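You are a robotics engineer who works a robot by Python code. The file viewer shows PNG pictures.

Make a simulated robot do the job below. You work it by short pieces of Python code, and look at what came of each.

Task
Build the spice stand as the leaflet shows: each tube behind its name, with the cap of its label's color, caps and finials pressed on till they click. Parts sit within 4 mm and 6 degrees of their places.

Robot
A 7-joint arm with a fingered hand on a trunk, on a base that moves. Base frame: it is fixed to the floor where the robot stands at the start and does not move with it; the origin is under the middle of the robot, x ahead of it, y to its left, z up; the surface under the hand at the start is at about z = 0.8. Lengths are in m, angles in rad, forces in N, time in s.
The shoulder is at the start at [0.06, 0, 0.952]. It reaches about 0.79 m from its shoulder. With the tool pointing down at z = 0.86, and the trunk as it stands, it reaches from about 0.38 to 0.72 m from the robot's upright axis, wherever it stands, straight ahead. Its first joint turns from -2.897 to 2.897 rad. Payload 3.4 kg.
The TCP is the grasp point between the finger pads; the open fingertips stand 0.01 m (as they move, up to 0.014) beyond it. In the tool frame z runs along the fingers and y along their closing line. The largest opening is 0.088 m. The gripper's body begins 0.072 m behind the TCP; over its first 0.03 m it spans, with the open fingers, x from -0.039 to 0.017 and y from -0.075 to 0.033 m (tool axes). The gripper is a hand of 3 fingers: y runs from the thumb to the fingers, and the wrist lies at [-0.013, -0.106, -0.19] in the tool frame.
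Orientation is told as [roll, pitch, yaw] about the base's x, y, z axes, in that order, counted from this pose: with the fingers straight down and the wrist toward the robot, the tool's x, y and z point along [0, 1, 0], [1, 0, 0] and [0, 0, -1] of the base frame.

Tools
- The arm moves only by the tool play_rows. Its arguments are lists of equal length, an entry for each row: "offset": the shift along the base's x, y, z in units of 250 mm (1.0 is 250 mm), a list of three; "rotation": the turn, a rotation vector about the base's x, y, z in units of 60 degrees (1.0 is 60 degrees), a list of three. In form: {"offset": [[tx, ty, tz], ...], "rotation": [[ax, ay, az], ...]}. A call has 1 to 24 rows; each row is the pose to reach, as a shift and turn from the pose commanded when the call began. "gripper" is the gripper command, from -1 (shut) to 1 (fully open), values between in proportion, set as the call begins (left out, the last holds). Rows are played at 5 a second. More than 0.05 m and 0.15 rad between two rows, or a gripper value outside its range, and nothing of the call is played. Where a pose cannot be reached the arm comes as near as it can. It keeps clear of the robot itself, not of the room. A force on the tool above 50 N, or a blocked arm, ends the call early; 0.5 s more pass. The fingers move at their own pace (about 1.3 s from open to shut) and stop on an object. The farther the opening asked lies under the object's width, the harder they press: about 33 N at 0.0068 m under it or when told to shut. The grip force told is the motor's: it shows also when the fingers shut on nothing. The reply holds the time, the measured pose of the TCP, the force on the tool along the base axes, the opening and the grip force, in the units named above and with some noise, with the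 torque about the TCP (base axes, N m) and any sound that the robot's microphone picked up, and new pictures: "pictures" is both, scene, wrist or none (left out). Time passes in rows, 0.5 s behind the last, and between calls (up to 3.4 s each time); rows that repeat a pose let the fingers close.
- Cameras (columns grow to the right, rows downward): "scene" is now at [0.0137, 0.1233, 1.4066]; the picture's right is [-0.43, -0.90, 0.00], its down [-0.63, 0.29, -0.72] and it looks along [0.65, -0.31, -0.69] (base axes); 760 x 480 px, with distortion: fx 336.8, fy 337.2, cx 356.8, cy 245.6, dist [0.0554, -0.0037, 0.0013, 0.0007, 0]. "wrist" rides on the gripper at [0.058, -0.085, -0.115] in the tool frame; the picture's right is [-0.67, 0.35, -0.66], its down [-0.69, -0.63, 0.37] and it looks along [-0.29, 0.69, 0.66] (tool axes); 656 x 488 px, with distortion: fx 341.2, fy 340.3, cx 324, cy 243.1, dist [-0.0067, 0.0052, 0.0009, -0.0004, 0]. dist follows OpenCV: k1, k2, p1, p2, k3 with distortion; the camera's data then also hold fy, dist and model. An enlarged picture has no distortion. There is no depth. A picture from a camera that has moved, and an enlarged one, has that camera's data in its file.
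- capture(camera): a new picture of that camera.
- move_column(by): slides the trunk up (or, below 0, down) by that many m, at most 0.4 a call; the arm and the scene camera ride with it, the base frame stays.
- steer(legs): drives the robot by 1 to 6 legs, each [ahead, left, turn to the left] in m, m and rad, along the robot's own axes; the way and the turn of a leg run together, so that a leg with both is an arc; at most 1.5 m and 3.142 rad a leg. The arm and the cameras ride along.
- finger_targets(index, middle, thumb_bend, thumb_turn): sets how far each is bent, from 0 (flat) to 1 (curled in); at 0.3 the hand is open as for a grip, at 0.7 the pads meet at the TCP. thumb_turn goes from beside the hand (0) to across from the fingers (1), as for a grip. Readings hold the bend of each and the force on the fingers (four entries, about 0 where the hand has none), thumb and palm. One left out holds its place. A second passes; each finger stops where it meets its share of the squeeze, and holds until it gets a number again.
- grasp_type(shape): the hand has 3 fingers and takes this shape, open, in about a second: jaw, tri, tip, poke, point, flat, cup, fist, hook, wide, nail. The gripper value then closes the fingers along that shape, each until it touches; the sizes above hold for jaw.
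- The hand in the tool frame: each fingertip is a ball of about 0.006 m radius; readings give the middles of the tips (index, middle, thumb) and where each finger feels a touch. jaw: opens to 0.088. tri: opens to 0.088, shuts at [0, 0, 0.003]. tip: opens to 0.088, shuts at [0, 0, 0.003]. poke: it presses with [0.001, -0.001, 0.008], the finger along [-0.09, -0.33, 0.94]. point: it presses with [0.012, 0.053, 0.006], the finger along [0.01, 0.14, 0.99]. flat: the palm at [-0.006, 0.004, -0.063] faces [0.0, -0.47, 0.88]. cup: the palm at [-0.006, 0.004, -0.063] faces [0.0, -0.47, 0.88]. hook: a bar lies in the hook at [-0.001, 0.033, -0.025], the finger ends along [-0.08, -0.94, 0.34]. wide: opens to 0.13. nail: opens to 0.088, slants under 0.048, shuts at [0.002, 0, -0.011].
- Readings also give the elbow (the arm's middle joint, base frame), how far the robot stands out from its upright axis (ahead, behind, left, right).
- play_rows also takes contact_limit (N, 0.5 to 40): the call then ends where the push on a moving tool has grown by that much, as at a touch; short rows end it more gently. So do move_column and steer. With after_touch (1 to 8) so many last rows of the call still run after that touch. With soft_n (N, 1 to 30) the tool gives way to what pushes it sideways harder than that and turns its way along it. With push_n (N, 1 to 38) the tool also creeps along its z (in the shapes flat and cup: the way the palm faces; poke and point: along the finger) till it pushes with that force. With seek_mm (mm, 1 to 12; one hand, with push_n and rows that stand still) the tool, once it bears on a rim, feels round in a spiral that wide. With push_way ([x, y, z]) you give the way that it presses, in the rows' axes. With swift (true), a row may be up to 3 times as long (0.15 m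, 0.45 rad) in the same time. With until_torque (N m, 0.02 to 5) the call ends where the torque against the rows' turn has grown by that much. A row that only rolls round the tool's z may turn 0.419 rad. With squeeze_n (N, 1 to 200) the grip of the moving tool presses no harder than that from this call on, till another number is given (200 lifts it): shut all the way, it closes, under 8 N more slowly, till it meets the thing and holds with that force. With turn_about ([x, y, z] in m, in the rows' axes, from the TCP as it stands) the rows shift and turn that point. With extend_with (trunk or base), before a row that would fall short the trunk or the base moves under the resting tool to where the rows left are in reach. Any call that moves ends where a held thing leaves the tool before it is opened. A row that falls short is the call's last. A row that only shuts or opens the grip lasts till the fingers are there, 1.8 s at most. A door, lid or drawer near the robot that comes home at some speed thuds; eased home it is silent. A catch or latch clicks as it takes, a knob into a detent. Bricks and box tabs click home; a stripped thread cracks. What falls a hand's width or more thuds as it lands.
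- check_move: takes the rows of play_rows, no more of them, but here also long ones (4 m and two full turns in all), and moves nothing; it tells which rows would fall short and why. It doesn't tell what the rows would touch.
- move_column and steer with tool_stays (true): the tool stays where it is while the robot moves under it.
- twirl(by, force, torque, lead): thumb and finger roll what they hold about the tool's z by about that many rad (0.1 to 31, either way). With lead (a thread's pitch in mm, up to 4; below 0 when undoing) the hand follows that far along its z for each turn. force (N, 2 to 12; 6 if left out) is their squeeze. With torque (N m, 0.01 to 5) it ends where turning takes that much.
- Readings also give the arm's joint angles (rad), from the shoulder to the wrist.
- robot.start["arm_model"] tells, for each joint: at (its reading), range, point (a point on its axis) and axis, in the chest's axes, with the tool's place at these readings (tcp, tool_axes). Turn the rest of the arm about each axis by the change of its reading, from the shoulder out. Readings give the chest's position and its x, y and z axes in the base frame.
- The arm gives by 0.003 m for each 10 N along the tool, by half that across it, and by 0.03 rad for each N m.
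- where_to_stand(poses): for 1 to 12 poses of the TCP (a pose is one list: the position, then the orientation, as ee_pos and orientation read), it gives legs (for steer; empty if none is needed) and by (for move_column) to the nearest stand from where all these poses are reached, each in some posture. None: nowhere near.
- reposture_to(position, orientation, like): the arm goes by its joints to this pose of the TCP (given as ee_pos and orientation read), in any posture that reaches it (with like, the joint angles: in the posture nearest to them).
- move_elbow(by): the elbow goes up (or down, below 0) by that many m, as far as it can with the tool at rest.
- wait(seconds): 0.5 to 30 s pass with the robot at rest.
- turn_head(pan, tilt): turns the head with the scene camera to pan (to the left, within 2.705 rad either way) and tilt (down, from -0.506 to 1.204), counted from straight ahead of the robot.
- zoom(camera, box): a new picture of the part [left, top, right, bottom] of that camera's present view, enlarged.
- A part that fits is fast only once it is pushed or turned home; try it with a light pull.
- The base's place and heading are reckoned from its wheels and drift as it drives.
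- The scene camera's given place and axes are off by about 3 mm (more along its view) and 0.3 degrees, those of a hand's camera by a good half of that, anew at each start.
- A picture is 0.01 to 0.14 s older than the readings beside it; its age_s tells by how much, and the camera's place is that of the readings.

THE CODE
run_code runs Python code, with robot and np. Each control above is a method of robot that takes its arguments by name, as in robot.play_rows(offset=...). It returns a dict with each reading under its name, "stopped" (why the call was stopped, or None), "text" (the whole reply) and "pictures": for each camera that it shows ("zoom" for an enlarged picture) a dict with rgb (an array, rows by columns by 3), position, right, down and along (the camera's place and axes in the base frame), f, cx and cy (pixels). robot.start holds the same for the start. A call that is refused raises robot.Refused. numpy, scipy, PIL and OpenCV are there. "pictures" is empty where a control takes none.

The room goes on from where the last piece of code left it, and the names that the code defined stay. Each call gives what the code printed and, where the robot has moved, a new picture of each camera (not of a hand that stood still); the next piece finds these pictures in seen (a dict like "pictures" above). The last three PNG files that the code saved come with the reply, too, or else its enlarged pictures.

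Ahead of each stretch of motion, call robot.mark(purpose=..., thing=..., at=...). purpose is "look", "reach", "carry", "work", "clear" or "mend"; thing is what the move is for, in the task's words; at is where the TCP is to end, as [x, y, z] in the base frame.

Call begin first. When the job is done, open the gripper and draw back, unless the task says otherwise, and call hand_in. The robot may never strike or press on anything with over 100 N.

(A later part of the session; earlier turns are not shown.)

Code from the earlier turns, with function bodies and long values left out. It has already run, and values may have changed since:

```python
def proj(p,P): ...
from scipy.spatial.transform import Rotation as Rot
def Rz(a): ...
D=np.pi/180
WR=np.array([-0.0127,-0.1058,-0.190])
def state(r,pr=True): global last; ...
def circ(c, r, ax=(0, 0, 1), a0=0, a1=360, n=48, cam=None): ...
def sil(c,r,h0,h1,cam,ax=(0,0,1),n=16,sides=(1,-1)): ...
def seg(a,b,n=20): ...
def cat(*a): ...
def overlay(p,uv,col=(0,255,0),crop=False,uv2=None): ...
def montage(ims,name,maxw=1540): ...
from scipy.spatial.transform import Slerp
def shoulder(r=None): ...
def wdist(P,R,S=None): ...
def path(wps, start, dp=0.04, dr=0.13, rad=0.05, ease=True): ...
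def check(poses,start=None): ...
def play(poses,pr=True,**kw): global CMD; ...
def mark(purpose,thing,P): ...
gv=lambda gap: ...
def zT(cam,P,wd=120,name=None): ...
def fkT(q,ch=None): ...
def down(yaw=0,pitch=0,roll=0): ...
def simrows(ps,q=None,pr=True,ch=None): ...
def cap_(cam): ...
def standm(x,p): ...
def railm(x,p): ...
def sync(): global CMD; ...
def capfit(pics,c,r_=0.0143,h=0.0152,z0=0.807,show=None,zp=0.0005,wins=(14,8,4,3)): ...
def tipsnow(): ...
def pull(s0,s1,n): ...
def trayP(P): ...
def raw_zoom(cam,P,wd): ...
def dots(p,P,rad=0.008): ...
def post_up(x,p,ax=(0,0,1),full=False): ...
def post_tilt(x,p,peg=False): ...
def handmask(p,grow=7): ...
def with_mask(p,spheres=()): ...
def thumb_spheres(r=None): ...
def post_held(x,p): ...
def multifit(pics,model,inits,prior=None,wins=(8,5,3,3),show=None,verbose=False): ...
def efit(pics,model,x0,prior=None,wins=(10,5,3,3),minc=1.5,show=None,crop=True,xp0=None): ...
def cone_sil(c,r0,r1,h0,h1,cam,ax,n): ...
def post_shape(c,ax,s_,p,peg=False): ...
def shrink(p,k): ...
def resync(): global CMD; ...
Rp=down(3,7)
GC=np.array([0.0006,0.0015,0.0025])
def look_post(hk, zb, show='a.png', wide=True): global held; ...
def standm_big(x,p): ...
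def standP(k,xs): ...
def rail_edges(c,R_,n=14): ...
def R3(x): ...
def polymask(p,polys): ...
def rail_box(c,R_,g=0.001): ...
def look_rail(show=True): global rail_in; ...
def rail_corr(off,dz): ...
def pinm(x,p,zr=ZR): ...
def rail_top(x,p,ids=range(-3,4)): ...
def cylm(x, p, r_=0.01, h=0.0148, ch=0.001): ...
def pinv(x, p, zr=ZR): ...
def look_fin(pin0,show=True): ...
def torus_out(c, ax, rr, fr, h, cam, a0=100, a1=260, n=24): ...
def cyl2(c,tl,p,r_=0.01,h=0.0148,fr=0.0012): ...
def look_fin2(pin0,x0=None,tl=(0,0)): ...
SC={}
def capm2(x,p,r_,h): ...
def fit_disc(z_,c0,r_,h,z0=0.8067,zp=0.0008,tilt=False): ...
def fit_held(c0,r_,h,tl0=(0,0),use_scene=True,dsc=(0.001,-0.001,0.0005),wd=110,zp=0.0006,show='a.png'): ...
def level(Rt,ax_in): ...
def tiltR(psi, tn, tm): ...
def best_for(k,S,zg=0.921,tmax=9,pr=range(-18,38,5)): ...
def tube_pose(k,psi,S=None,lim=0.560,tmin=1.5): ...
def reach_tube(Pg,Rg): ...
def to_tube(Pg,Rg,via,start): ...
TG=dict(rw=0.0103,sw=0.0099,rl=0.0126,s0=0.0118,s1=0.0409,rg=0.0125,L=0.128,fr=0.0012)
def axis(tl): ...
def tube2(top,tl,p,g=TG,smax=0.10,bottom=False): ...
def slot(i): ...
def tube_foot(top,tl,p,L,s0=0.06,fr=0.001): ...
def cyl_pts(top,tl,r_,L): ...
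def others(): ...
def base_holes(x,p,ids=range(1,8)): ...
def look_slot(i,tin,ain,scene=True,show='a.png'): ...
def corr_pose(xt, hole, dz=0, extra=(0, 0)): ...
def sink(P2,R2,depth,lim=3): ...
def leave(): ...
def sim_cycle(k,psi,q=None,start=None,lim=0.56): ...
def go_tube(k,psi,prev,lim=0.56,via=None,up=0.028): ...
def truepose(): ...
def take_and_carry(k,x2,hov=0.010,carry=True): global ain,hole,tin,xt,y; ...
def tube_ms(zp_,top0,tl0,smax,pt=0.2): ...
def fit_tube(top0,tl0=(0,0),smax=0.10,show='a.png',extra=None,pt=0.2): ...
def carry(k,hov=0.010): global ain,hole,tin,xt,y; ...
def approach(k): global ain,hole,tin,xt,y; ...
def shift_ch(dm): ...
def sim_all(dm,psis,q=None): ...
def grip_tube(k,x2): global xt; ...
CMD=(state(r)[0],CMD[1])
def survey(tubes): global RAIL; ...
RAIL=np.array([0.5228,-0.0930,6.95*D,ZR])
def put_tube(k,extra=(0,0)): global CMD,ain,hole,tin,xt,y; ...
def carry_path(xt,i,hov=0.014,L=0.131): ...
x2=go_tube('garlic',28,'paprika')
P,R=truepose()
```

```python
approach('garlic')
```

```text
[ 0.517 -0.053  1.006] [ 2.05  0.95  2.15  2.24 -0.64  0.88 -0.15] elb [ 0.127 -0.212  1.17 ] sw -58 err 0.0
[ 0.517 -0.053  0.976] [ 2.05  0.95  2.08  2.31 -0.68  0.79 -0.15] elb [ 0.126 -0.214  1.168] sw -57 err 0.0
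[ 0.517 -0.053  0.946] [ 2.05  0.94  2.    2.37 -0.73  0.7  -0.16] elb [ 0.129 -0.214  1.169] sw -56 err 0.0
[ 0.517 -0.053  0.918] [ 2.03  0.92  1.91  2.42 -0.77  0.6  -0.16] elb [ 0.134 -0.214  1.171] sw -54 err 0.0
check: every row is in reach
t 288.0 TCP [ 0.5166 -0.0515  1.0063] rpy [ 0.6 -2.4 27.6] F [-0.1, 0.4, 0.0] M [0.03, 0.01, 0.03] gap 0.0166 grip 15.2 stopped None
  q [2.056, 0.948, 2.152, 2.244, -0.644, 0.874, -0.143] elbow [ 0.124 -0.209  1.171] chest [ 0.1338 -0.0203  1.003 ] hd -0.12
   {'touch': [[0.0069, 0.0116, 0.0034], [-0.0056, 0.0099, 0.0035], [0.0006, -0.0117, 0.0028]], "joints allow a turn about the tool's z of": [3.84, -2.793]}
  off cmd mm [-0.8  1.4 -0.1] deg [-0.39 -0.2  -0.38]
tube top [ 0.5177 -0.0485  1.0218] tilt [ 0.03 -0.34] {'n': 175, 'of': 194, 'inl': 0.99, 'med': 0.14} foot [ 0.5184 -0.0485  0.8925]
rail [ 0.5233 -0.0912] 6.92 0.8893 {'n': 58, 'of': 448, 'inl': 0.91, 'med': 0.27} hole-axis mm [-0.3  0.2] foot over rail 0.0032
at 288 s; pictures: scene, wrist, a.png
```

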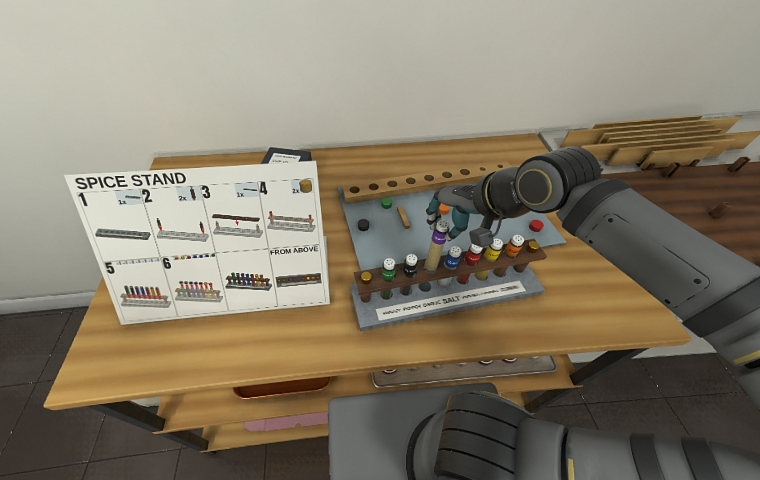

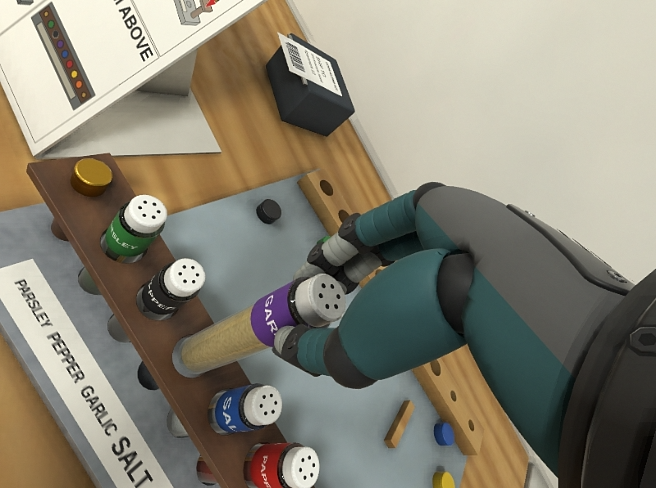

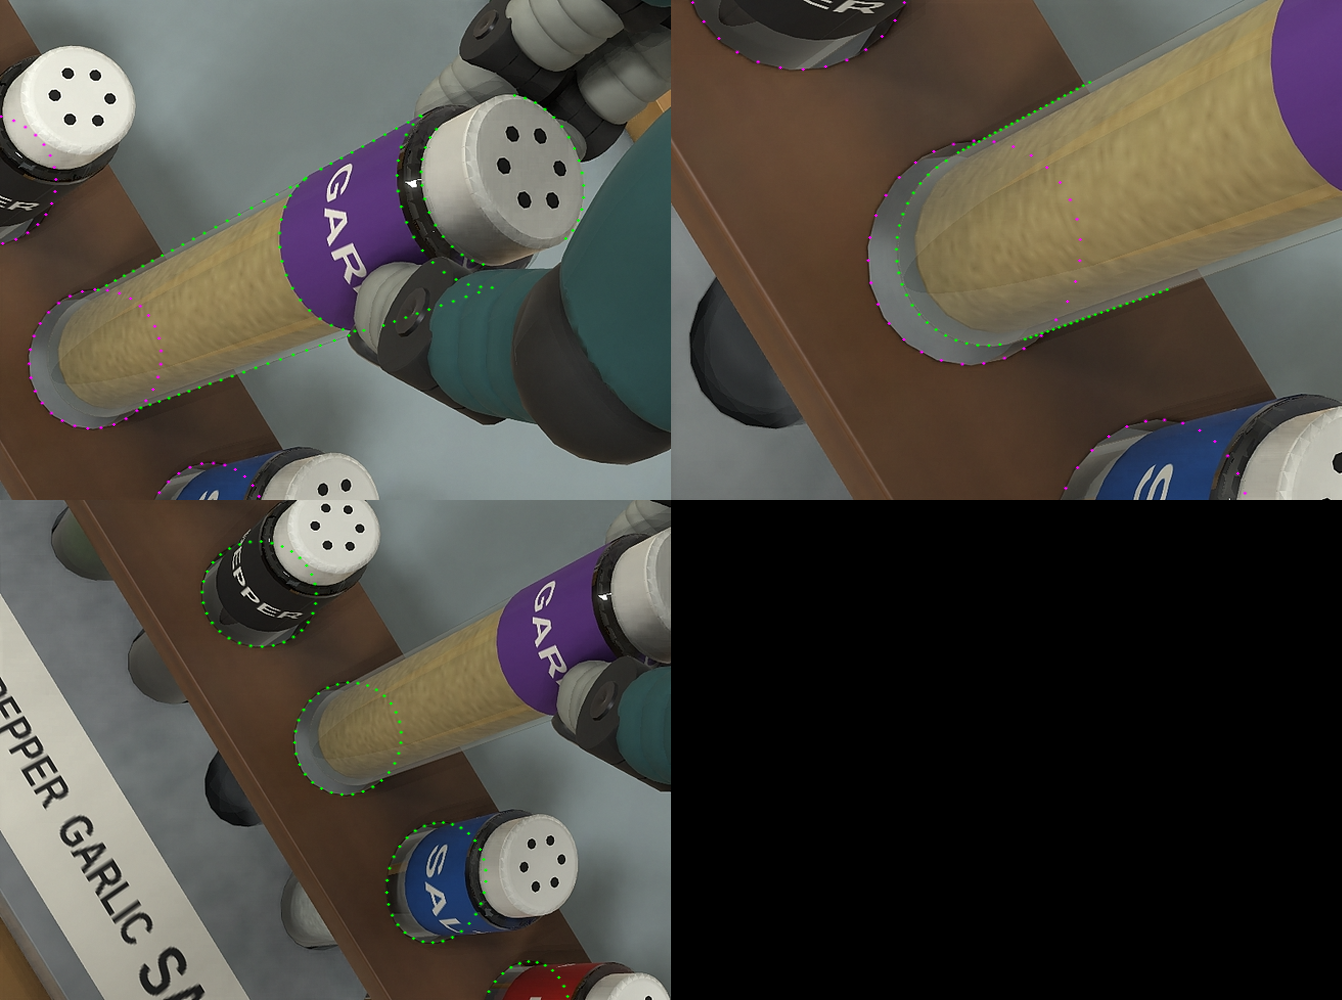

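```python
put_tube('garlic',(0,-0.0002))
```

```text
[ 0.5195 -0.0529  0.9197] [0.3, 0.7, 1.6] stopped in row 20: the force on the tool changed by as much as was asked; the commanded pose now lies on the row's line, as far along as the tool got None [2.025, 0.904, 1.909, 2.41, -0.771, 0.607, -0.148]
resync mm [-1.8  0.2  0.6]
tube top [ 0.5189 -0.0491  0.936 ] tilt [0.64 0.34] {'n': 84, 'of': 122, 'inl': 0.9, 'med': 0.22} foot [ 0.5181 -0.0477  0.8067]
rail [ 0.5231 -0.0919] 6.95 0.8904 {'n': 19, 'of': 448, 'inl': 0.79, 'med': 0.28} hole-axis mm [-0.8 -0.5] foot over rail -0.0838
at 293 s; pictures: scene, wrist, a.png, c.png
```

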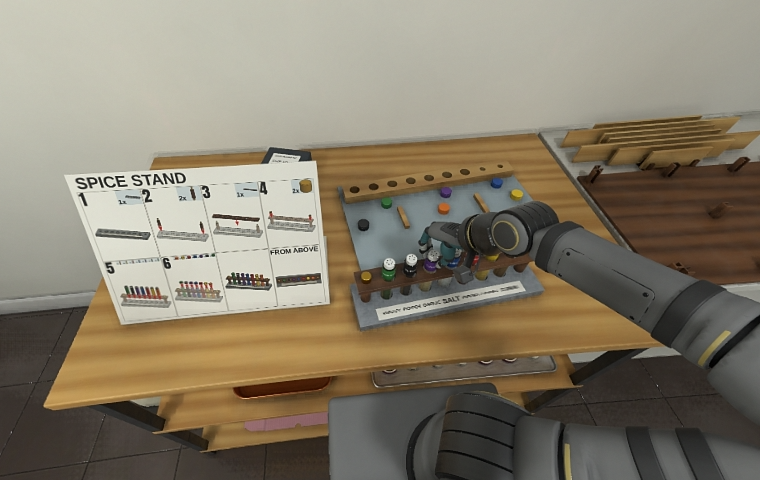

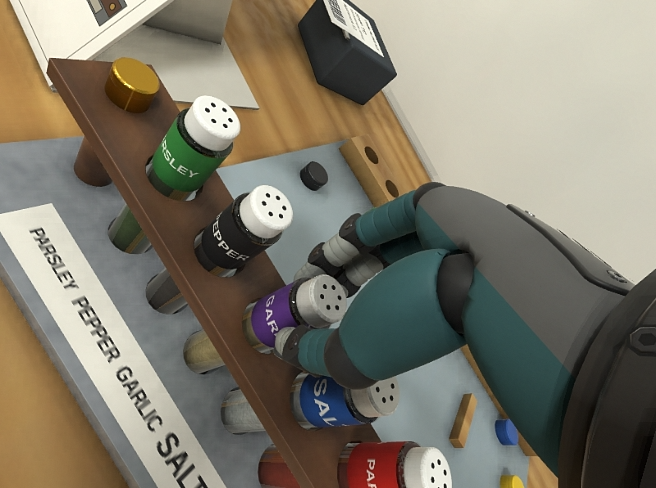

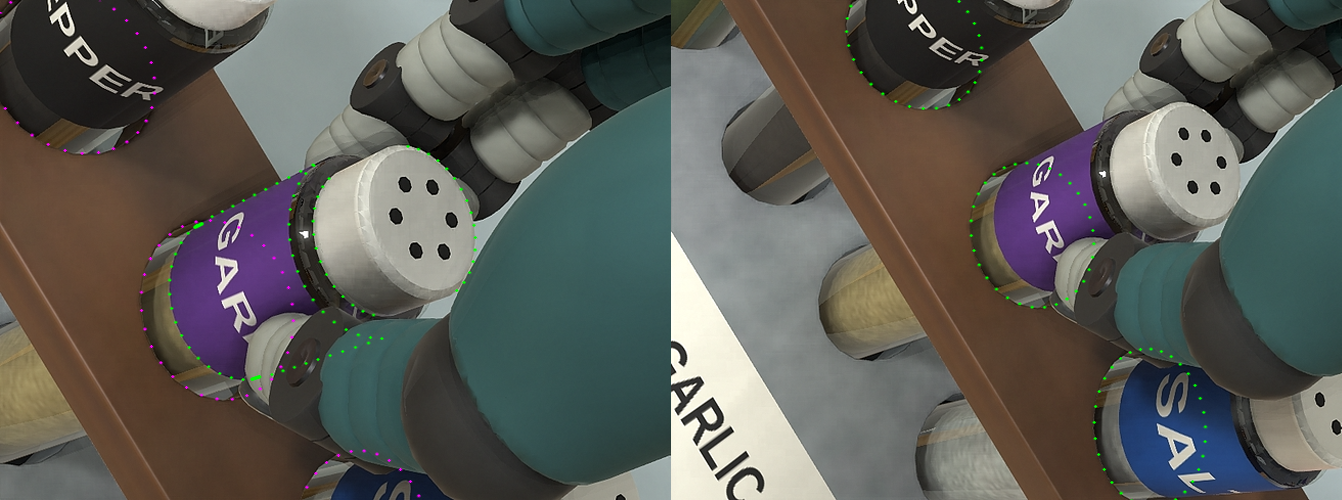

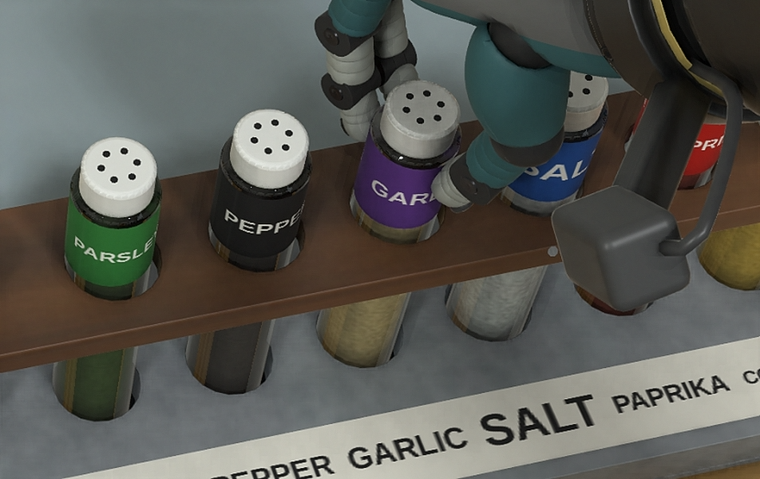

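```python
placed=[1,2,3,4,5,6,7]
CAPS=dict(green=1,black=2,purple=3,blue=4,red=5,yellow=6,orange=7)
zr_=[zT('scene',[0.815,-0.03,0.815],120),zT('scene',[0.85,-0.28,0.815],110)]
def rackfoot(x,p): return cat(seg([x[0]+0.1332*(0-0.09)+x[1]*0.09,0.09,0.8067],[x[0]+0.1332*0.37-x[1]*0.37,-0.37,0.8067],120))
xr,inf=efit(zr_,rackfoot,[0.811,0],wins=(12,8,4,3),show='a.png',crop=False);print(xr,inf)
for k in CAPS: SC[k]=SC[k]+[0,0.0006]
for k in ('green','purple','blue'): print(k,'to rack face',((xr[0]-(0.1332-xr[1])*SC[k][1]-SC[k][0])*0.991).round(4))
ZC=0.8067+0.0102
def cap_pose(k,psi,S=None,lim=0.56,pitch=2.5):
    S=shoulder() if S is None else S;a=np.r_[SC[k],ZC];R0_=down(psi,pitch,0)
    w=a+R0_@(WR-GC)-S;u=np.r_[w[:2],0]/np.linalg.norm(w[:2]);axr=np.cross(u,[0,0,1.])
    for tn in np.arange(0,25,0.5):
        R_=Rot.from_rotvec(axr*tn*D).as_matrix()@R0_;Pg=a-R_@GC
        if wdist(Pg,R_,S)<=lim: break
    return Pg,R_,tn
def to_cap(Pg,Rg,start,dp=0.04):
    P0,R0_=start;sl=Slerp([0,1],Rot.from_matrix([R0_,Rg]));f=np.clip(0.09/np.linalg.norm((Pg-P0)[:2]),0,0.6)
    nrm=Rz(RAIL[2])@[1,0,0];w1=P0+0.09*nrm+[0,0.3*(Pg[1]-P0[1]),0.012]
    a=path([(w1,sl(f).as_matrix()),(Pg+[0,0,0.045],Rg)],start,dp=dp,dr=0.14,rad=0.04,ease=False)
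    return a+[(Pg+[0,0,z_],Rg) for z_ in (0.026,0.013,0.005,0)]
def to_slot(tgt,Rc,start):
    P0,R0_=start;sl=Slerp([0,1],Rot.from_matrix([R0_,Rc]));nrm=Rz(RAIL[2])@[1,0,0]
    a=[(P0+[0,0,0.008],R0_),(P0+[0,0,0.026],R0_)]
    w1=tgt+0.075*nrm+[0,0.15*(P0[1]-tgt[1]),0.012];f=1-np.clip(0.075/np.linalg.norm((tgt-P0)[:2]),0,0.5)*0.6
    return a+path([(w1,sl(f).as_matrix()),(tgt+0.012*nrm+[0,0,0.009],Rc),(tgt,Rc)],a[-1],dp=0.04,dr=0.14,rad=0.04)
def sim_caps(seq,q=None,st=None,dm=0):
    q=np.array(last['joint angles']) if q is None else q;st=st or leave()[-1];ch=shift_ch(dm);S=shoulder()+[0,dm,0]
    for k,p1,p2 in seq:
        Pg,Rg,tn=cap_pose(k,p1,S);a=to_cap(Pg,Rg,st);qa=simrows([st]+a,q,pr=False,ch=ch)
        Rc=Rz((p2-p1)*D)@Rg;seat=np.r_[slot(CAPS[k])[:2],0.926+0.0102]-Rc@GC
        b=to_slot(seat+[0,0,0.017],Rc,(Pg,Rg))+[(seat,Rc)];qb=simrows(b,qa[-1],pr=False,ch=ch);Q=np.array(qa+qb)
        el=np.array([fkT(q_,ch)[2][3] for q_ in Q])
        print(k,'tilt',tn,'rows',len(a),len(b),'near',round(wdist(seat,Rc,S),3),'min|q6|',np.abs(Q[:,5]).min().round(2),'min|q2|',np.abs(Q[:,1]).min().round(2),'dq',np.abs(np.diff(Q,axis=0)).max().round(2),'\n   pick',qa[-1].round(2),'seat',qb[-1].round(2),'elbow m max',el[:,1].max().round(2))
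        q=qb[-1];st=(seat+[0,0,0.02],Rc)
    return q,st
q_,st_=sim_caps([('black',32,35),('green',-72,42),('purple',-72,25),('orange',20,12),('red',10,12),('yellow',-25,7)])
```

```text
[0.8101 0.0069] {'n': 132, 'of': 240, 'inl': 0.92, 'med': 0.24}
green to rack face 0.0268
purple to rack face 0.0251
blue to rack face 0.022
black tilt 0.0 rows 11 12 near 0.268 min|q6| 0.37 min|q2| 0.75 dq 0.19 
   pick [ 0.75  0.95  1.03  1.71 -1.03  0.37  0.14] seat [ 1.93  0.99  2.01  2.43 -0.83  0.7  -0.07] elbow m max -0.15
green tilt 0.0 rows 18 20 near 0.267 min|q6| 0.31 min|q2| 0.0 dq 0.34 
   pick [ 2.6  -1.29  2.27  0.78  0.16  1.16  1.44] seat [ 2.13  0.57  2.17  2.43 -0.04  0.51 -0.71] elbow m max 0.12
purple tilt 2.0 rows 19 18 near 0.272 min|q6| 0.32 min|q2| 0.02 dq 0.35 
   pick [ 2.86 -1.46  1.86  0.71  0.68  1.03  1.07] seat [ 2.48  0.47  2.21  2.41  0.22  0.51 -0.9 ] elbow m max 0.09
orange tilt 0.0 rows 12 12 near 0.355 min|q6| 0.58 min|q2| 0.16 dq 0.5 
   pick [ 2.86 -1.18  2.02  1.38  1.82  1.14 -1.56] seat [ 2.61 -0.75  1.5   2.06  1.5   1.38 -1.83] elbow m max 0.04
red tilt 0.0 rows 11 13 near 0.296 min|q6| 1.25 min|q2| 0.74 dq 0.2 
   pick [ 2.86 -1.47  1.65  1.71  2.2   1.25 -1.69] seat [ 2.31 -1.24  1.21  2.31  1.77  1.71 -1.7 ] elbow m max 0.14
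yellow tilt 0.0 rows 13 14 near 0.316 min|q6| 0.73 min|q2| 1.13 dq 0.15 
   pick [ 2.86 -1.47  1.72  1.39  2.    0.73 -0.9 ] seat [ 2.43 -1.15  1.27  2.23  1.74  1.62 -1.7 ] elbow m max 0.13
at 293 s; pictures: a.png
```

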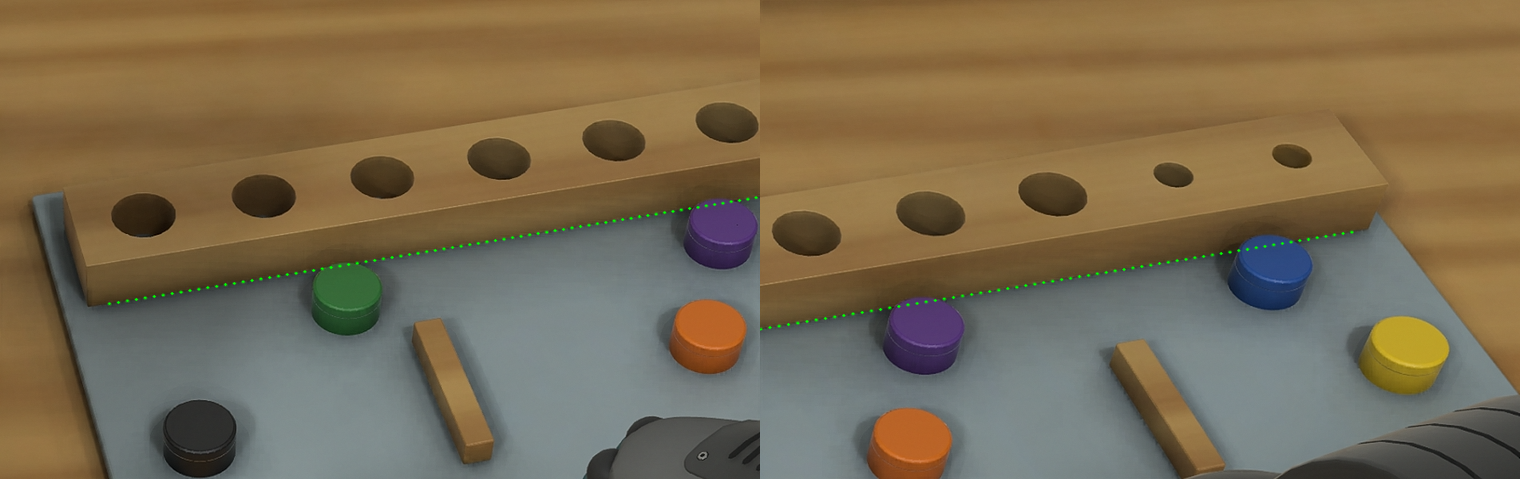

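```python
def to_cap(Pg,Rg,start,dp=0.04,f1=0.05,f2=0.55):
    P0,R0_=start;sl=Slerp([0,1],Rot.from_matrix([R0_,Rg]))
    nrm=Rz(RAIL[2])@[1,0,0];w1=P0+0.09*nrm+[0,0.25*(Pg[1]-P0[1]),0.014];w3=Pg+[0,0,0.045];w2=w1+0.7*(w3-w1)+[0,0,0.01]
    a=path([(w1,sl(f1).as_matrix()),(w2,sl(f2).as_matrix()),(w3,Rg)],start,dp=dp,dr=0.145,rad=0.04,ease=False)
    return a+[(Pg+[0,0,z_],Rg) for z_ in (0.026,0.013,0.005,0)]
def to_slot(tgt,Rc,start,f1=0.05,f2=0.55):
    P0,R0_=start;sl=Slerp([0,1],Rot.from_matrix([Rc,R0_]));nrm=Rz(RAIL[2])@[1,0,0]
    a=[(P0+[0,0,0.008],R0_),(P0+[0,0,0.028],R0_)]
    w1=tgt+0.08*nrm+[0,0.2*(P0[1]-tgt[1]),0.012];w3=a[-1][0];w2=w1+0.7*(w3-w1)+[0,0,0.02]
    return a+path([(w2,sl(f2).as_matrix()),(w1,sl(f1).as_matrix()),(tgt+0.012*nrm+[0,0,0.009],Rc),(tgt,Rc)],a[-1],dp=0.04,dr=0.145,rad=0.04)
def sim_caps(seq,q=None,st=None,dm=0,pr=False,**kw):
    q=np.array(last['joint angles']) if q is None else q;st=st or leave()[-1];ch=shift_ch(dm);S=shoulder()+[0,dm,0]
    for k,p1,p2 in seq:
        Pg,Rg,tn=cap_pose(k,p1,S);a=to_cap(Pg,Rg,st,**kw);qa=simrows([st]+a,q,pr=pr,ch=ch)
        Rc=Rz((p2-p1)*D)@Rg;seat=np.r_[slot(CAPS[k])[:2],0.926+0.0102]-Rc@GC
        b=to_slot(seat+[0,0,0.017],Rc,(Pg,Rg),**kw)+[(seat,Rc)];qb=simrows(b,qa[-1],pr=pr,ch=ch);Q=np.array(qa+qb)
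        el=np.array([fkT(q_,ch)[2][3] for q_ in Q])
        print(k,'tilt',tn,'rows',len(a),len(b),'near',round(wdist(seat,Rc,S),3),'min|q6|',np.abs(Q[:,5]).min().round(2),'min|q2|',np.abs(Q[:,1]).min().round(2),'dq',np.abs(np.diff(Q,axis=0)).max().round(2),'\n   pick',qa[-1].round(2),'seat',qb[-1].round(2),'elbow m max',el[:,1].max().round(2))
        q=qb[-1];st=(seat+[0,0,0.02],Rc)
    return q,st
for kw in (dict(f1=0.05,f2=0.45),dict(f1=0.15,f2=0.6)):
    print(kw);q_,st_=sim_caps([('black',32,35),('green',-74,42),('purple',-76,25),('orange',20,12),('red',10,12),('yellow',-25,7)],**kw)
```

```text
{'f1': 0.05, 'f2': 0.45}
black tilt 0.0 rows 11 12 near 0.268 min|q6| 0.37 min|q2| 0.74 dq 0.2 
   pick [ 0.75  0.95  1.03  1.71 -1.04  0.37  0.14] seat [ 1.93  0.99  2.01  2.43 -0.83  0.7  -0.07] elbow m max -0.15
green tilt 0.0 rows 19 20 near 0.267 min|q6| 0.5 min|q2| 0.51 dq 0.27 
   pick [ 0.01  1.24  0.63  0.73 -1.31  1.44  1.84] seat [ 1.74  1.1   2.01  2.43 -0.98  0.78  0.05] elbow m max -0.0
purple tilt 4.5 rows 20 19 near 0.275 min|q6| 0.64 min|q2| 0.82 dq 0.26 
   pick [ 0.35  1.3   0.81  0.72 -1.54  1.28  1.71] seat [ 1.93  1.24  1.97  2.4  -1.07  0.86  0.13] elbow m max -0.09
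orange tilt 0.0 rows 12 12 near 0.355 min|q6| 0.77 min|q2| 1.17 dq 0.15 
   pick [ 1.13  1.43  1.42  1.38 -1.28  0.77 -0.18] seat [ 2.01  1.29  1.83  2.06 -1.12  0.98 -0.13] elbow m max -0.24
red tilt 0.0 rows 11 13 near 0.296 min|q6| 0.91 min|q2| 1.17 dq 0.18 
   pick [ 1.42  1.56  1.55  1.13 -1.19  0.96 -0.58] seat [ 2.03  1.23  1.93  2.31 -1.19  0.91  0.18] elbow m max -0.25
yellow tilt 0.0 rows 14 14 near 0.316 min|q6| 0.81 min|q2| 1.17 dq 0.25 
   pick [ 0.94  1.47  1.32  0.71 -1.47  0.81  0.25] seat [ 2.03  1.28  1.9   2.23 -1.25  0.95  0.17] elbow m max -0.21
{'f1': 0.15, 'f2': 0.6}
black tilt 0.0 rows 11 12 near 0.268 min|q6| 0.37 min|q2| 0.75 dq 0.2 
   pick [ 0.75  0.95  1.03  1.71 -1.04  0.37  0.14] seat [ 1.93  0.99  2.01  2.43 -0.83  0.7  -0.07] elbow m max -0.15
green tilt 0.0 rows 18 19 near 0.267 min|q6| 0.48 min|q2| 0.35 dq 0.29 
   pick [ 0.02  1.25  0.65  0.73 -1.32  1.45  1.84] seat [ 1.72  1.12  2.01  2.43 -1.    0.8   0.07] elbow m max -0.0
purple tilt 4.5 rows 19 18 near 0.275 min|q6| 0.62 min|q2| 0.69 dq 0.29 
   pick [ 0.36  1.3   0.81  0.72 -1.55  1.28  1.71] seat [ 1.92  1.26  1.97  2.4  -1.09  0.88  0.14] elbow m max -0.09
orange tilt 0.0 rows 12 12 near 0.355 min|q6| 0.78 min|q2| 1.18 dq 0.16 
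   pick [ 1.13  1.44  1.43  1.38 -1.3   0.78 -0.18] seat [ 2.01  1.31  1.84  2.06 -1.14  0.99 -0.12] elbow m max -0.24
red tilt 0.0 rows 11 13 near 0.296 min|q6| 0.92 min|q2| 1.19 dq 0.18 
   pick [ 1.42  1.57  1.57  1.13 -1.21  0.97 -0.58] seat [ 2.02  1.25  1.93  2.31 -1.21  0.92  0.19] elbow m max -0.25
yellow tilt 0.0 rows 14 14 near 0.316 min|q6| 0.82 min|q2| 1.16 dq 0.29 
   pick [ 0.94  1.47  1.33  0.71 -1.49  0.82  0.25] seat [ 2.03  1.29  1.9   2.23 -1.26  0.97  0.17] elbow m max -0.21
at 293 s; pictures: none, as the robot has not moved
```

```python
def to_cap(Pg,Rg,start,dp=0.04,f1=0.05,f2=0.45,stop=0.0):
    P0,R0_=start;sl=Slerp([0,1],Rot.from_matrix([R0_,Rg]))
    nrm=Rz(RAIL[2])@[1,0,0];w1=P0+0.09*nrm+[0,0.25*(Pg[1]-P0[1]),0.014];w3=Pg+[0,0,0.045];w2=w1+0.7*(w3-w1)+[0,0,0.01]
    a=path([(w1,sl(f1).as_matrix()),(w2,sl(f2).as_matrix()),(w3,Rg)],start,dp=dp,dr=0.14,rad=0.04,ease=False)
    return a+[(Pg+[0,0,z_],Rg) for z_ in (0.026,0.013,0.005,0) if z_>=stop]
CR,CH=0.0143,0.0152
def look_cap(k):
    z_=with_mask(zT('wrist',np.r_[SC[k],0.814],170),thumb_spheres())
    x,inf=fit_disc(z_,SC[k],CR,CH,zp=0.002);P,R=truepose()
    montage([overlay(z_,proj(z_,capm2(x,z_,CR,CH)[0]))],'a.png')
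    d=x+[0,0,0.0102]-(P+R@GC);print('cap',x,inf,'grip point off mm, world',(d*1000).round(1),'tool',(R.T@d*1000).round(1));return x,d
def go_cap(k,psi,prev,lv,stop=0.0,gap=0.040,off=(0,0)):
    Pg,Rg,tn=cap_pose(k,psi);Pg=Pg+np.r_[off,0];ps=to_cap(Pg,Rg,lv[-1],stop=stop)
    qs=np.array(simrows(lv+ps,pr=False));print('tilt',tn,'min q2',qs[:,1].min().round(2),'min q6',qs[:,5].min().round(2),'max dq',np.abs(np.diff(qs,axis=0)).max().round(2),'end',qs[-1].round(2))
    if 'every row is in reach' not in check(lv+ps): return None
    mark('clear',prev,lv[-1][0]);r=play(lv,pr=False,gripper=gv(gap));print('left',r['force'],r['stopped'],r.get('heard'),r['finger_gap'])
    if r['stopped']: return None
    mark('reach',k+' cap',Pg);r=play(ps);zT('scene',CMD[0],70,'b.png')
    return look_cap(k)
o=go_cap('black',32,'garlic tube',leave())
```

```text
tilt 0.0 min q2 0.74 min q6 0.37 max dq 0.2 end [ 0.75  0.95  1.03  1.71 -1.04  0.37  0.14]
check: every row is in reach
left [0.0, -0.5, -0.3] None None 0.0387
t 297.8 TCP [0.7121 0.0603 0.8185] rpy [-0.2 -2.6 31.8] F [-0.1, 0.7, 2.8] M [-0.08, 0.09, 0.04] gap 0.0389 grip 0.1 stopped None
  q [0.721, 0.915, 0.988, 1.717, -0.962, 0.333, 0.099] elbow [ 0.377 -0.143  1.15 ] chest [ 0.1344 -0.0201  1.0025] hd -0.12
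   {'touch': [None, None, [0.0028, -0.0302, 0.0105]], "joints allow a turn about the tool's z of": [2.443, -1.396]}
  off cmd mm [ 0.6  0.4 -0.8] deg [-0.07 -0.21 -0.25]
cap [0.7129 0.0623 0.8054] {'n': 67, 'of': 68, 'inl': 0.88, 'med': 0.46} grip point off mm, world [ 0.2  1.2 -0.6] tool [1.  0.8 0.7]
at 298 s; pictures: scene, wrist, b.png, a.png
```

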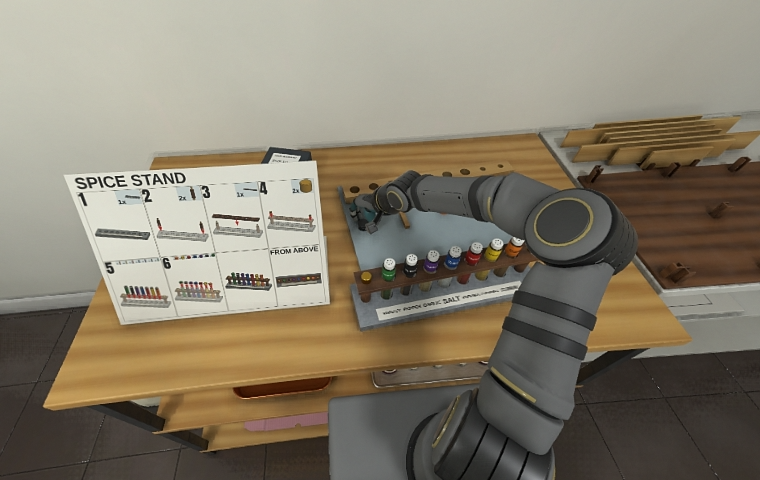

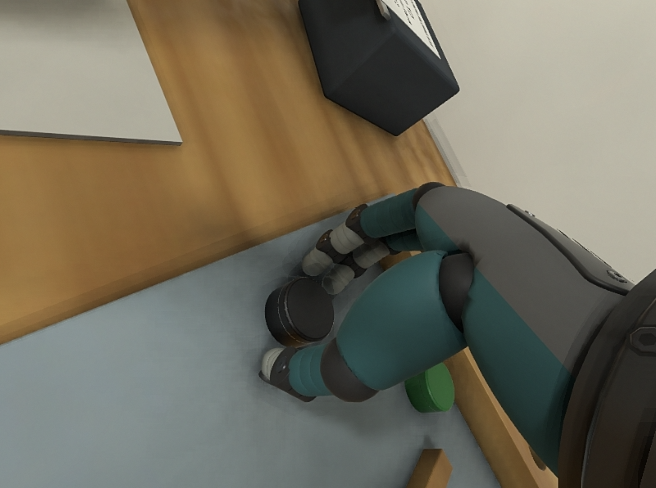

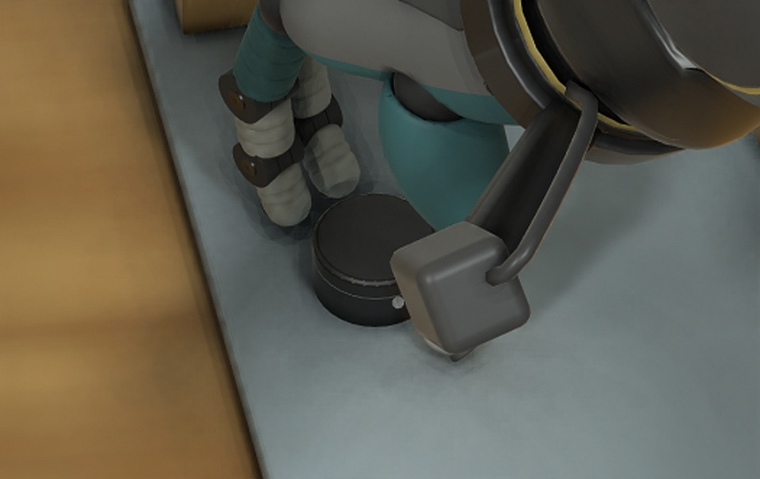

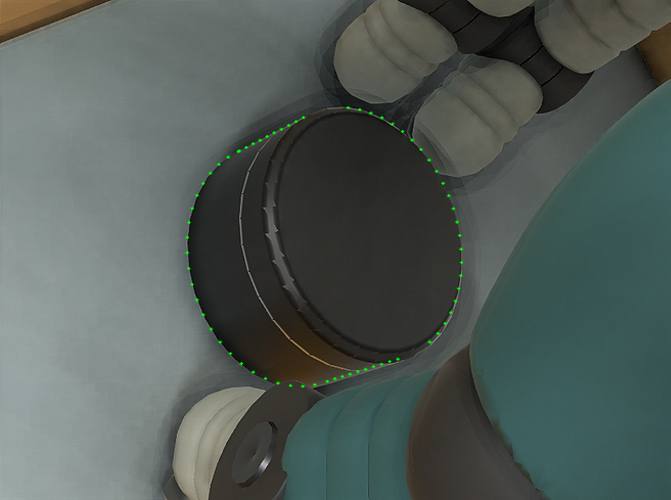

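```python
def fit_cap_held(c0,tl0=(0,0),use_scene=False,show='a.png',dsc=(0,-0.001,0)):
    zf=with_mask(zT('wrist',c0+[0,0,0.005],130),thumb_spheres());zf['k']=0;pics=[zf]
    if use_scene:
        zs=zT('scene',c0+np.array(dsc)+[0,0,0.003],34);zs['k']=1;pics.append(zs)
    mod=lambda x,p:cyl2(x[3*p['k']:3*p['k']+3],x[6:8],p,CR,CH);best=[]
    for d in ([0,0],[0.0012,0],[-0.0012,0],[0,0.0012],[0,-0.0012]):
        d=np.r_[d,0]
        x,inf=efit(pics,mod,np.r_[c0+d,c0+d+dsc,tl0],prior=[1,1,0.0008,1,1,0.0008,0.3,0.3],wins=(18,12,8,6,4,3));best.append((inf['inl']*inf['n']-inf['med'],x,inf))
    best.sort(key=lambda a:-a[0]);x,inf=best[0][1:]
    print('held',x[:3],(x[6:8]/D).round(1),inf,'others',[tuple((b[1][6:8]/D).round(1)) for b in best[1:]])
    if show: montage([overlay(z_,proj(z_,mod(x,z_)[0])) for z_ in pics],show)
    return x,pics
def grip_cap(k,o,dz=0,sq=18):
    x,d=o;sh=np.r_[d[:2]*(0.8 if np.linalg.norm(d[:2])>0.0016 else 0),dz];P1=CMD[0]+sh
    mark('reach',k+' cap',P1)
    r=play([(P1,CMD[1])]*(6 if np.linalg.norm(sh)>0 else 1),pr=False,gripper=-1,squeeze_n=sq);print('grip',r['finger_gap'],r['finger_force'],r['finger forces'],r['force'],r['t'],r['fingertips'],r.get('touch'))
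    return fit_cap_held(x)[0]
ZC=0.8067+0.0114
xc=grip_cap('black',o,0.0013)
```

```text
grip 0.0214 12.7 [7.1, 5.2, 0.0, 0.0, 12.5, 0.0] [0.3, -0.3, 0.2] 300.0 [[0.0077, 0.016, 0.0036], [-0.0073, 0.0172, 0.0029], [0.0003, -0.0178, 0.002]] [[0.007, 0.0132, 0.0032], [-0.0062, 0.0124, 0.0027], [-0.0006, -0.0136, 0.0027]]
held [0.7124 0.0618 0.8063] [-0.  -0.1] {'n': 48, 'of': 68, 'inl': 0.88, 'med': 0.38} others [(np.float64(-0.1), np.float64(-0.1)), (np.float64(-0.1), np.float64(-0.1)), (np.float64(0.0), np.float64(-0.1)), (np.float64(-0.0), np.float64(-0.1))]
at 300 s; pictures: scene, wrist, a.png
```

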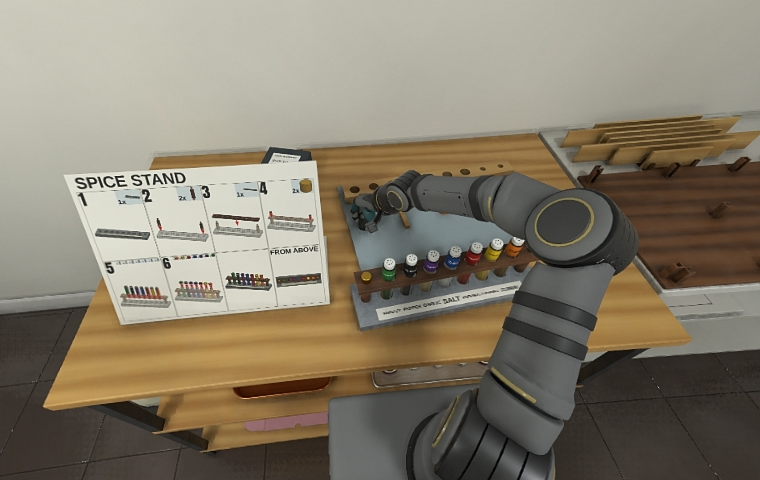

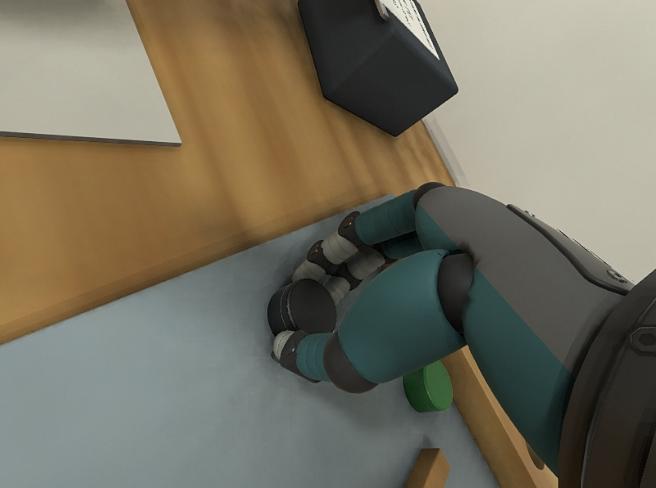

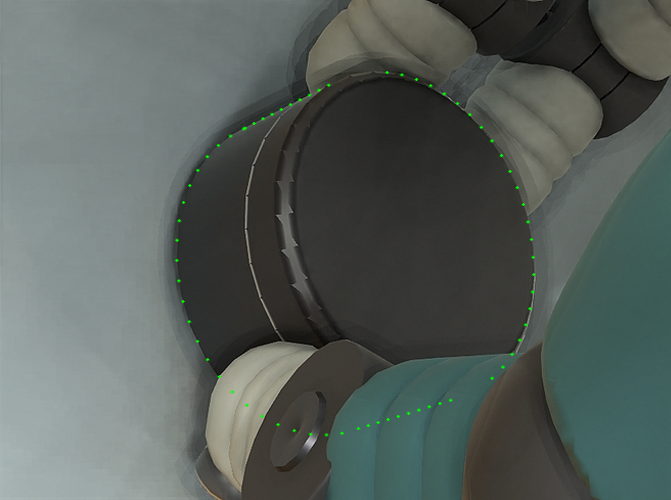

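```python
TOP={}
def tops(ids):
    for i in ids:
        z_=zT('scene',slot(i)+[0,0,0.028],42);x,inf=efit([z_],lambda x,p:tube2(x[:3],(0,0),p,smax=0.044),slot(i)+[0,0,0.0457],prior=[1,1,0.0002],wins=(20,12,8,4,3))
        print(i,x,'off slot mm',((x-slot(i))[:2]*1000).round(1),inf);TOP[i]=x
tops(range(1,7))
def carry_cap(k,xc,psi2,hov=0.007,bias=(0.0003,0.0008)):
    global cin,cax
    i=CAPS[k];P,R=truepose();cin=R.T@(xc[:3]-P);cax=R.T@axis(xc[6:8])
    y_=CMD[1][:,1];psi1=np.arctan2(y_[1],y_[0])/D;Rc=level(Rz((psi2-psi1)*D)@CMD[1],cax)
    tgt=np.r_[TOP[i][:2]+bias,0.9356+hov]-Rc@cin;ps=to_slot(tgt,Rc,CMD,f1=0.05,f2=0.45)
    qs=np.array(simrows(ps,pr=False));print('min q2',qs[:,1].min().round(2),'min q6',qs[:,5].min().round(2),'max dq',np.abs(np.diff(qs,axis=0)).max().round(2),'end',qs[-1].round(2),'near',wdist(tgt-[0,0,0.02],Rc))
    if 'every row is in reach' not in check(ps+[(tgt-[0,0,0.02],Rc)]): return False
    mark('carry',k+' cap',tgt-[0,0,0.017]);r=play(ps);return not r['stopped']
def under(x,p,zc):
    # what shows of a standing tube under a hovering cap
    ax=np.array([0,0,1.]);c=np.array(x[:3]);cam=p['position'];g=TG
    return cat(sil(c,g['rl'],-g['s1']+0.002,-g['s0']-0.002,cam,n=14),circ(c-ax*g['s1'],g['rl'],a0=-75,a1=75,n=18,cam=cam),circ(c-ax*g['s0'],g['rl'],a0=-75,a1=75,n=18,cam=cam),circ(c-ax*g['sw'],g['rw'],a0=-70,a1=70,n=16,cam=cam),sil(c,g['rw'],-g['sw']+0.001,-0.002,cam,n=5))
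def look_capping(k,scene=True):
    global cin,cax
    i=CAPS[k];P,R=truepose();a=R@cax
    x,pics=fit_cap_held(P+R@cin,(-a[1],a[0]),use_scene=False,show=None);cin=R.T@(x[:3]-P);cax=R.T@axis(x[6:8])
    cp=cyl_pts(x[:3]+axis(x[6:8])*CH,x[6:8],CR+0.0005,CH+0.0005)
    z_=polymask(with_mask(zT('wrist',TOP[i]+[0,0,-0.012],170),thumb_spheres()),[cp]);best=[]
    for d in ([0,0],[0.0015,0],[-0.0015,0],[0,0.0015],[0,-0.0015]):
        t,i2=efit([z_],lambda x,p:under(x,p,0),TOP[i]+np.r_[d,0]+[0.0003,0.0008,0],prior=[1,1,0.0015],wins=(16,10,6,4,3));best.append((i2['inl']*i2['n']-i2['med'],t,i2))
    best.sort(key=lambda a:-a[0]);t,i2=best[0][1:]
    print('tube',t,i2,'tube-cap mm',((t-x[:3])*1000).round(1))
    ims=[overlay(z_,proj(z_,cyl2(x[:3],x[6:8],z_,CR,CH)[0]),uv2=proj(z_,under(t,z_,0)[0]))]
    if scene:
        zs=zT('scene',TOP[i]+[0,0,-0.003],50);dz=0.9356-t[2]
        u,i3=efit([zs],lambda u,p:cyl2(x[:3]+[u[0],u[1],dz],x[6:8],p,CR,CH),TOP[i][:2]-t[:2],wins=(12,8,4,3))
        v,i4=efit([polymask(zs,[cp+np.r_[u,dz]])],lambda v,p:under([v[0],v[1],0.9356],p,0),TOP[i][:2],wins=(12,8,4,3))
        print(' scene tube-cap mm',((v-x[:2]-u)*1000).round(1),i3,i4)
        ims.append(overlay(zs,proj(zs,cyl2(x[:3]+np.r_[u,dz],x[6:8],zs,CR,CH)[0]),uv2=proj(zs,under(np.r_[v,0.9356],zs,0)[0])))
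    montage(ims,'a.png');return x,t
if carry_cap('black',xc,35): xc,tt=look_capping('black')
```

```text
1 [0.5073 0.0366 0.936 ] off slot mm [0.1 1. ] {'n': 122, 'of': 122, 'inl': 0.76, 'med': 0.68}
2 [ 0.5126 -0.0064  0.9359] off slot mm [0.2 0.8] {'n': 122, 'of': 122, 'inl': 0.84, 'med': 0.43}
3 [ 0.5174 -0.0492  0.936 ] off slot mm [-0.2  0.9] {'n': 122, 'of': 122, 'inl': 0.56, 'med': 0.79}
4 [ 0.5231 -0.0936  0.936 ] off slot mm [ 0.3 -0.6] {'n': 122, 'of': 122, 'inl': 0.72, 'med': 0.73}
5 [ 0.5282 -0.1362  0.9361] off slot mm [ 0.1 -0.4] {'n': 122, 'of': 122, 'inl': 0.62, 'med': 0.78}
6 [ 0.5332 -0.178   0.936 ] off slot mm [-0.   0.7] {'n': 122, 'of': 122, 'inl': 0.76, 'med': 0.65}
min q2 0.75 min q6 0.36 max dq 0.19 end [ 1.96  0.96  2.07  2.4  -0.75  0.72 -0.11] near 0.26496861300538893
check: every row is in reach
t 302.6 TCP [ 0.5105 -0.0082  0.9569] rpy [-0.4 -2.6 34.6] F [0.7, -0.2, 0.6] M [-0.01, 0.0, 0.0] gap 0.0197 grip 18.3 stopped None
  q [1.993, 0.913, 2.084, 2.402, -0.686, 0.695, -0.152] elbow [ 0.14  -0.211  1.176] chest [ 0.1336 -0.0203  1.0037] hd -0.12
   {'touch': [[0.0064, 0.0138, 0.0026], [-0.0044, 0.0135, 0.0025], [0.0006, -0.0138, 0.0027]], "joints allow a turn about the tool's z of": [4.189, -3.142]}
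  off cmd mm [-0.7 -0.7  1.3] deg [-0.21 -0.24 -0.39]
held [ 0.514  -0.0062  0.9434] [-2.1 -1.3] {'n': 46, 'of': 68, 'inl': 0.87, 'med': 0.43} others [(np.float64(-2.1), np.float64(-1.3)), (np.float64(-2.1), np.float64(-1.3)), (np.float64(-2.1), np.float64(-1.3)), (np.float64(-2.1), np.float64(-1.3))]
tube [ 0.5149 -0.0052  0.9354] {'n': 79, 'of': 90, 'inl': 0.95, 'med': 0.28} tube-cap mm [ 0.9  1.1 -8. ]
 scene tube-cap mm [0.7 1.2] {'n': 63, 'of': 68, 'inl': 0.75, 'med': 0.51} {'n': 71, 'of': 90, 'inl': 0.86, 'med': 0.3}
at 303 s; pictures: scene, wrist, a.png
```

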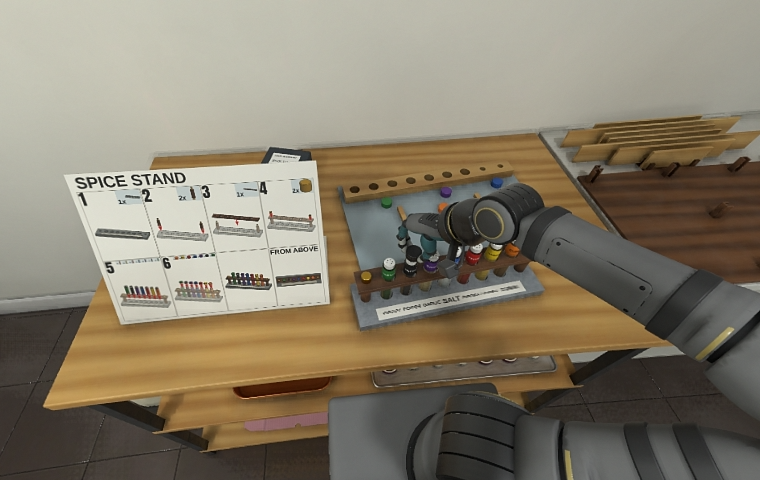

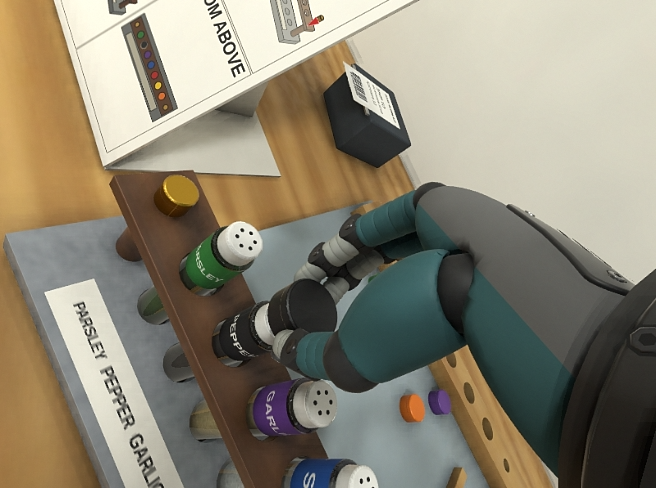

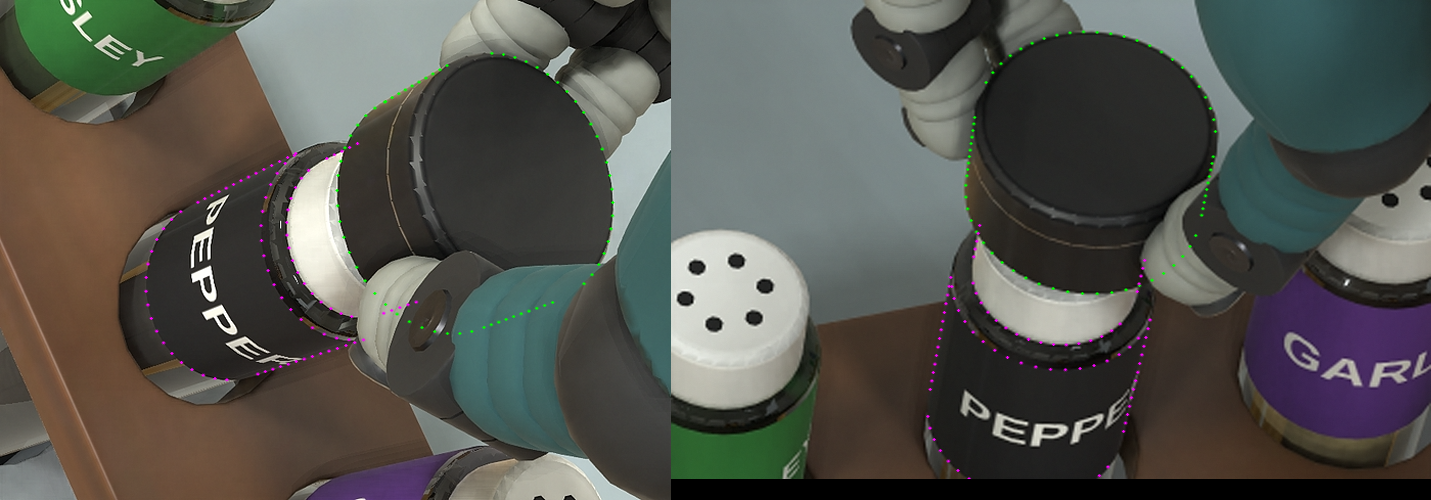

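```python
def press_cap(k,xc,tt,over=0.002,lim=12,gain=0.85):
    global CMD,Rp
    P,R=truepose();arm=xc[:3]-P;dR=Rot.from_rotvec([-xc[6]*gain,-xc[7]*gain,0]).as_matrix();Rp=dR@CMD[1]
    P0=CMD[0]+arm-dR@arm+np.r_[(tt-xc[:3])[:2],0];h=xc[2]-tt[2];depth=h+0.0097+over
    ds=[0.002,h-0.003,h-0.001]+list(np.linspace(h+0.001,depth,6))
    mark('work',k+' cap',P0-[0,0,depth-over])
    r=play([(P0-[0,0,d],Rp) for d in ds],pr=False,contact_limit=lim);P,R=state(r,False)
    print(P,'F',r['force'],'stopped',r['stopped'],'heard',r.get('heard'),'gap',r['finger_gap'],r['finger forces'])
    CMD=(CMD[0],Rp)
    if r['stopped']: resync()
    return r
def view_cap(k):
    i=CAPS[k];P,R=truepose();a=R@cax
    x,_=fit_cap_held(P+R@cin,(-a[1],a[0]),show=None)
    montage([zT('wrist',TOP[i]+[0,0,-0.008],150)['rgb'],zT('scene',TOP[i]+[0,0,-0.006],50)['rgb']],'a.png');return x
r=press_cap('black',xc,tt);xc=view_cap('black')
```

```text
[ 0.5124 -0.0075  0.9381] F [0.1, 0.4, 4.5] stopped None heard snap gap 0.0197 [10.6, 9.0, 0.0, 0.0, 17.1, 0.0]
held [ 0.5144 -0.005   0.926 ] [-0.3 -0. ] {'n': 47, 'of': 68, 'inl': 0.89, 'med': 0.4} others [(np.float64(-0.3), np.float64(-0.0)), (np.float64(-0.3), np.float64(-0.0)), (np.float64(-0.3), np.float64(-0.0)), (np.float64(0.2), np.float64(-1.9))]
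at 305 s; pictures: scene, wrist, a.png
```

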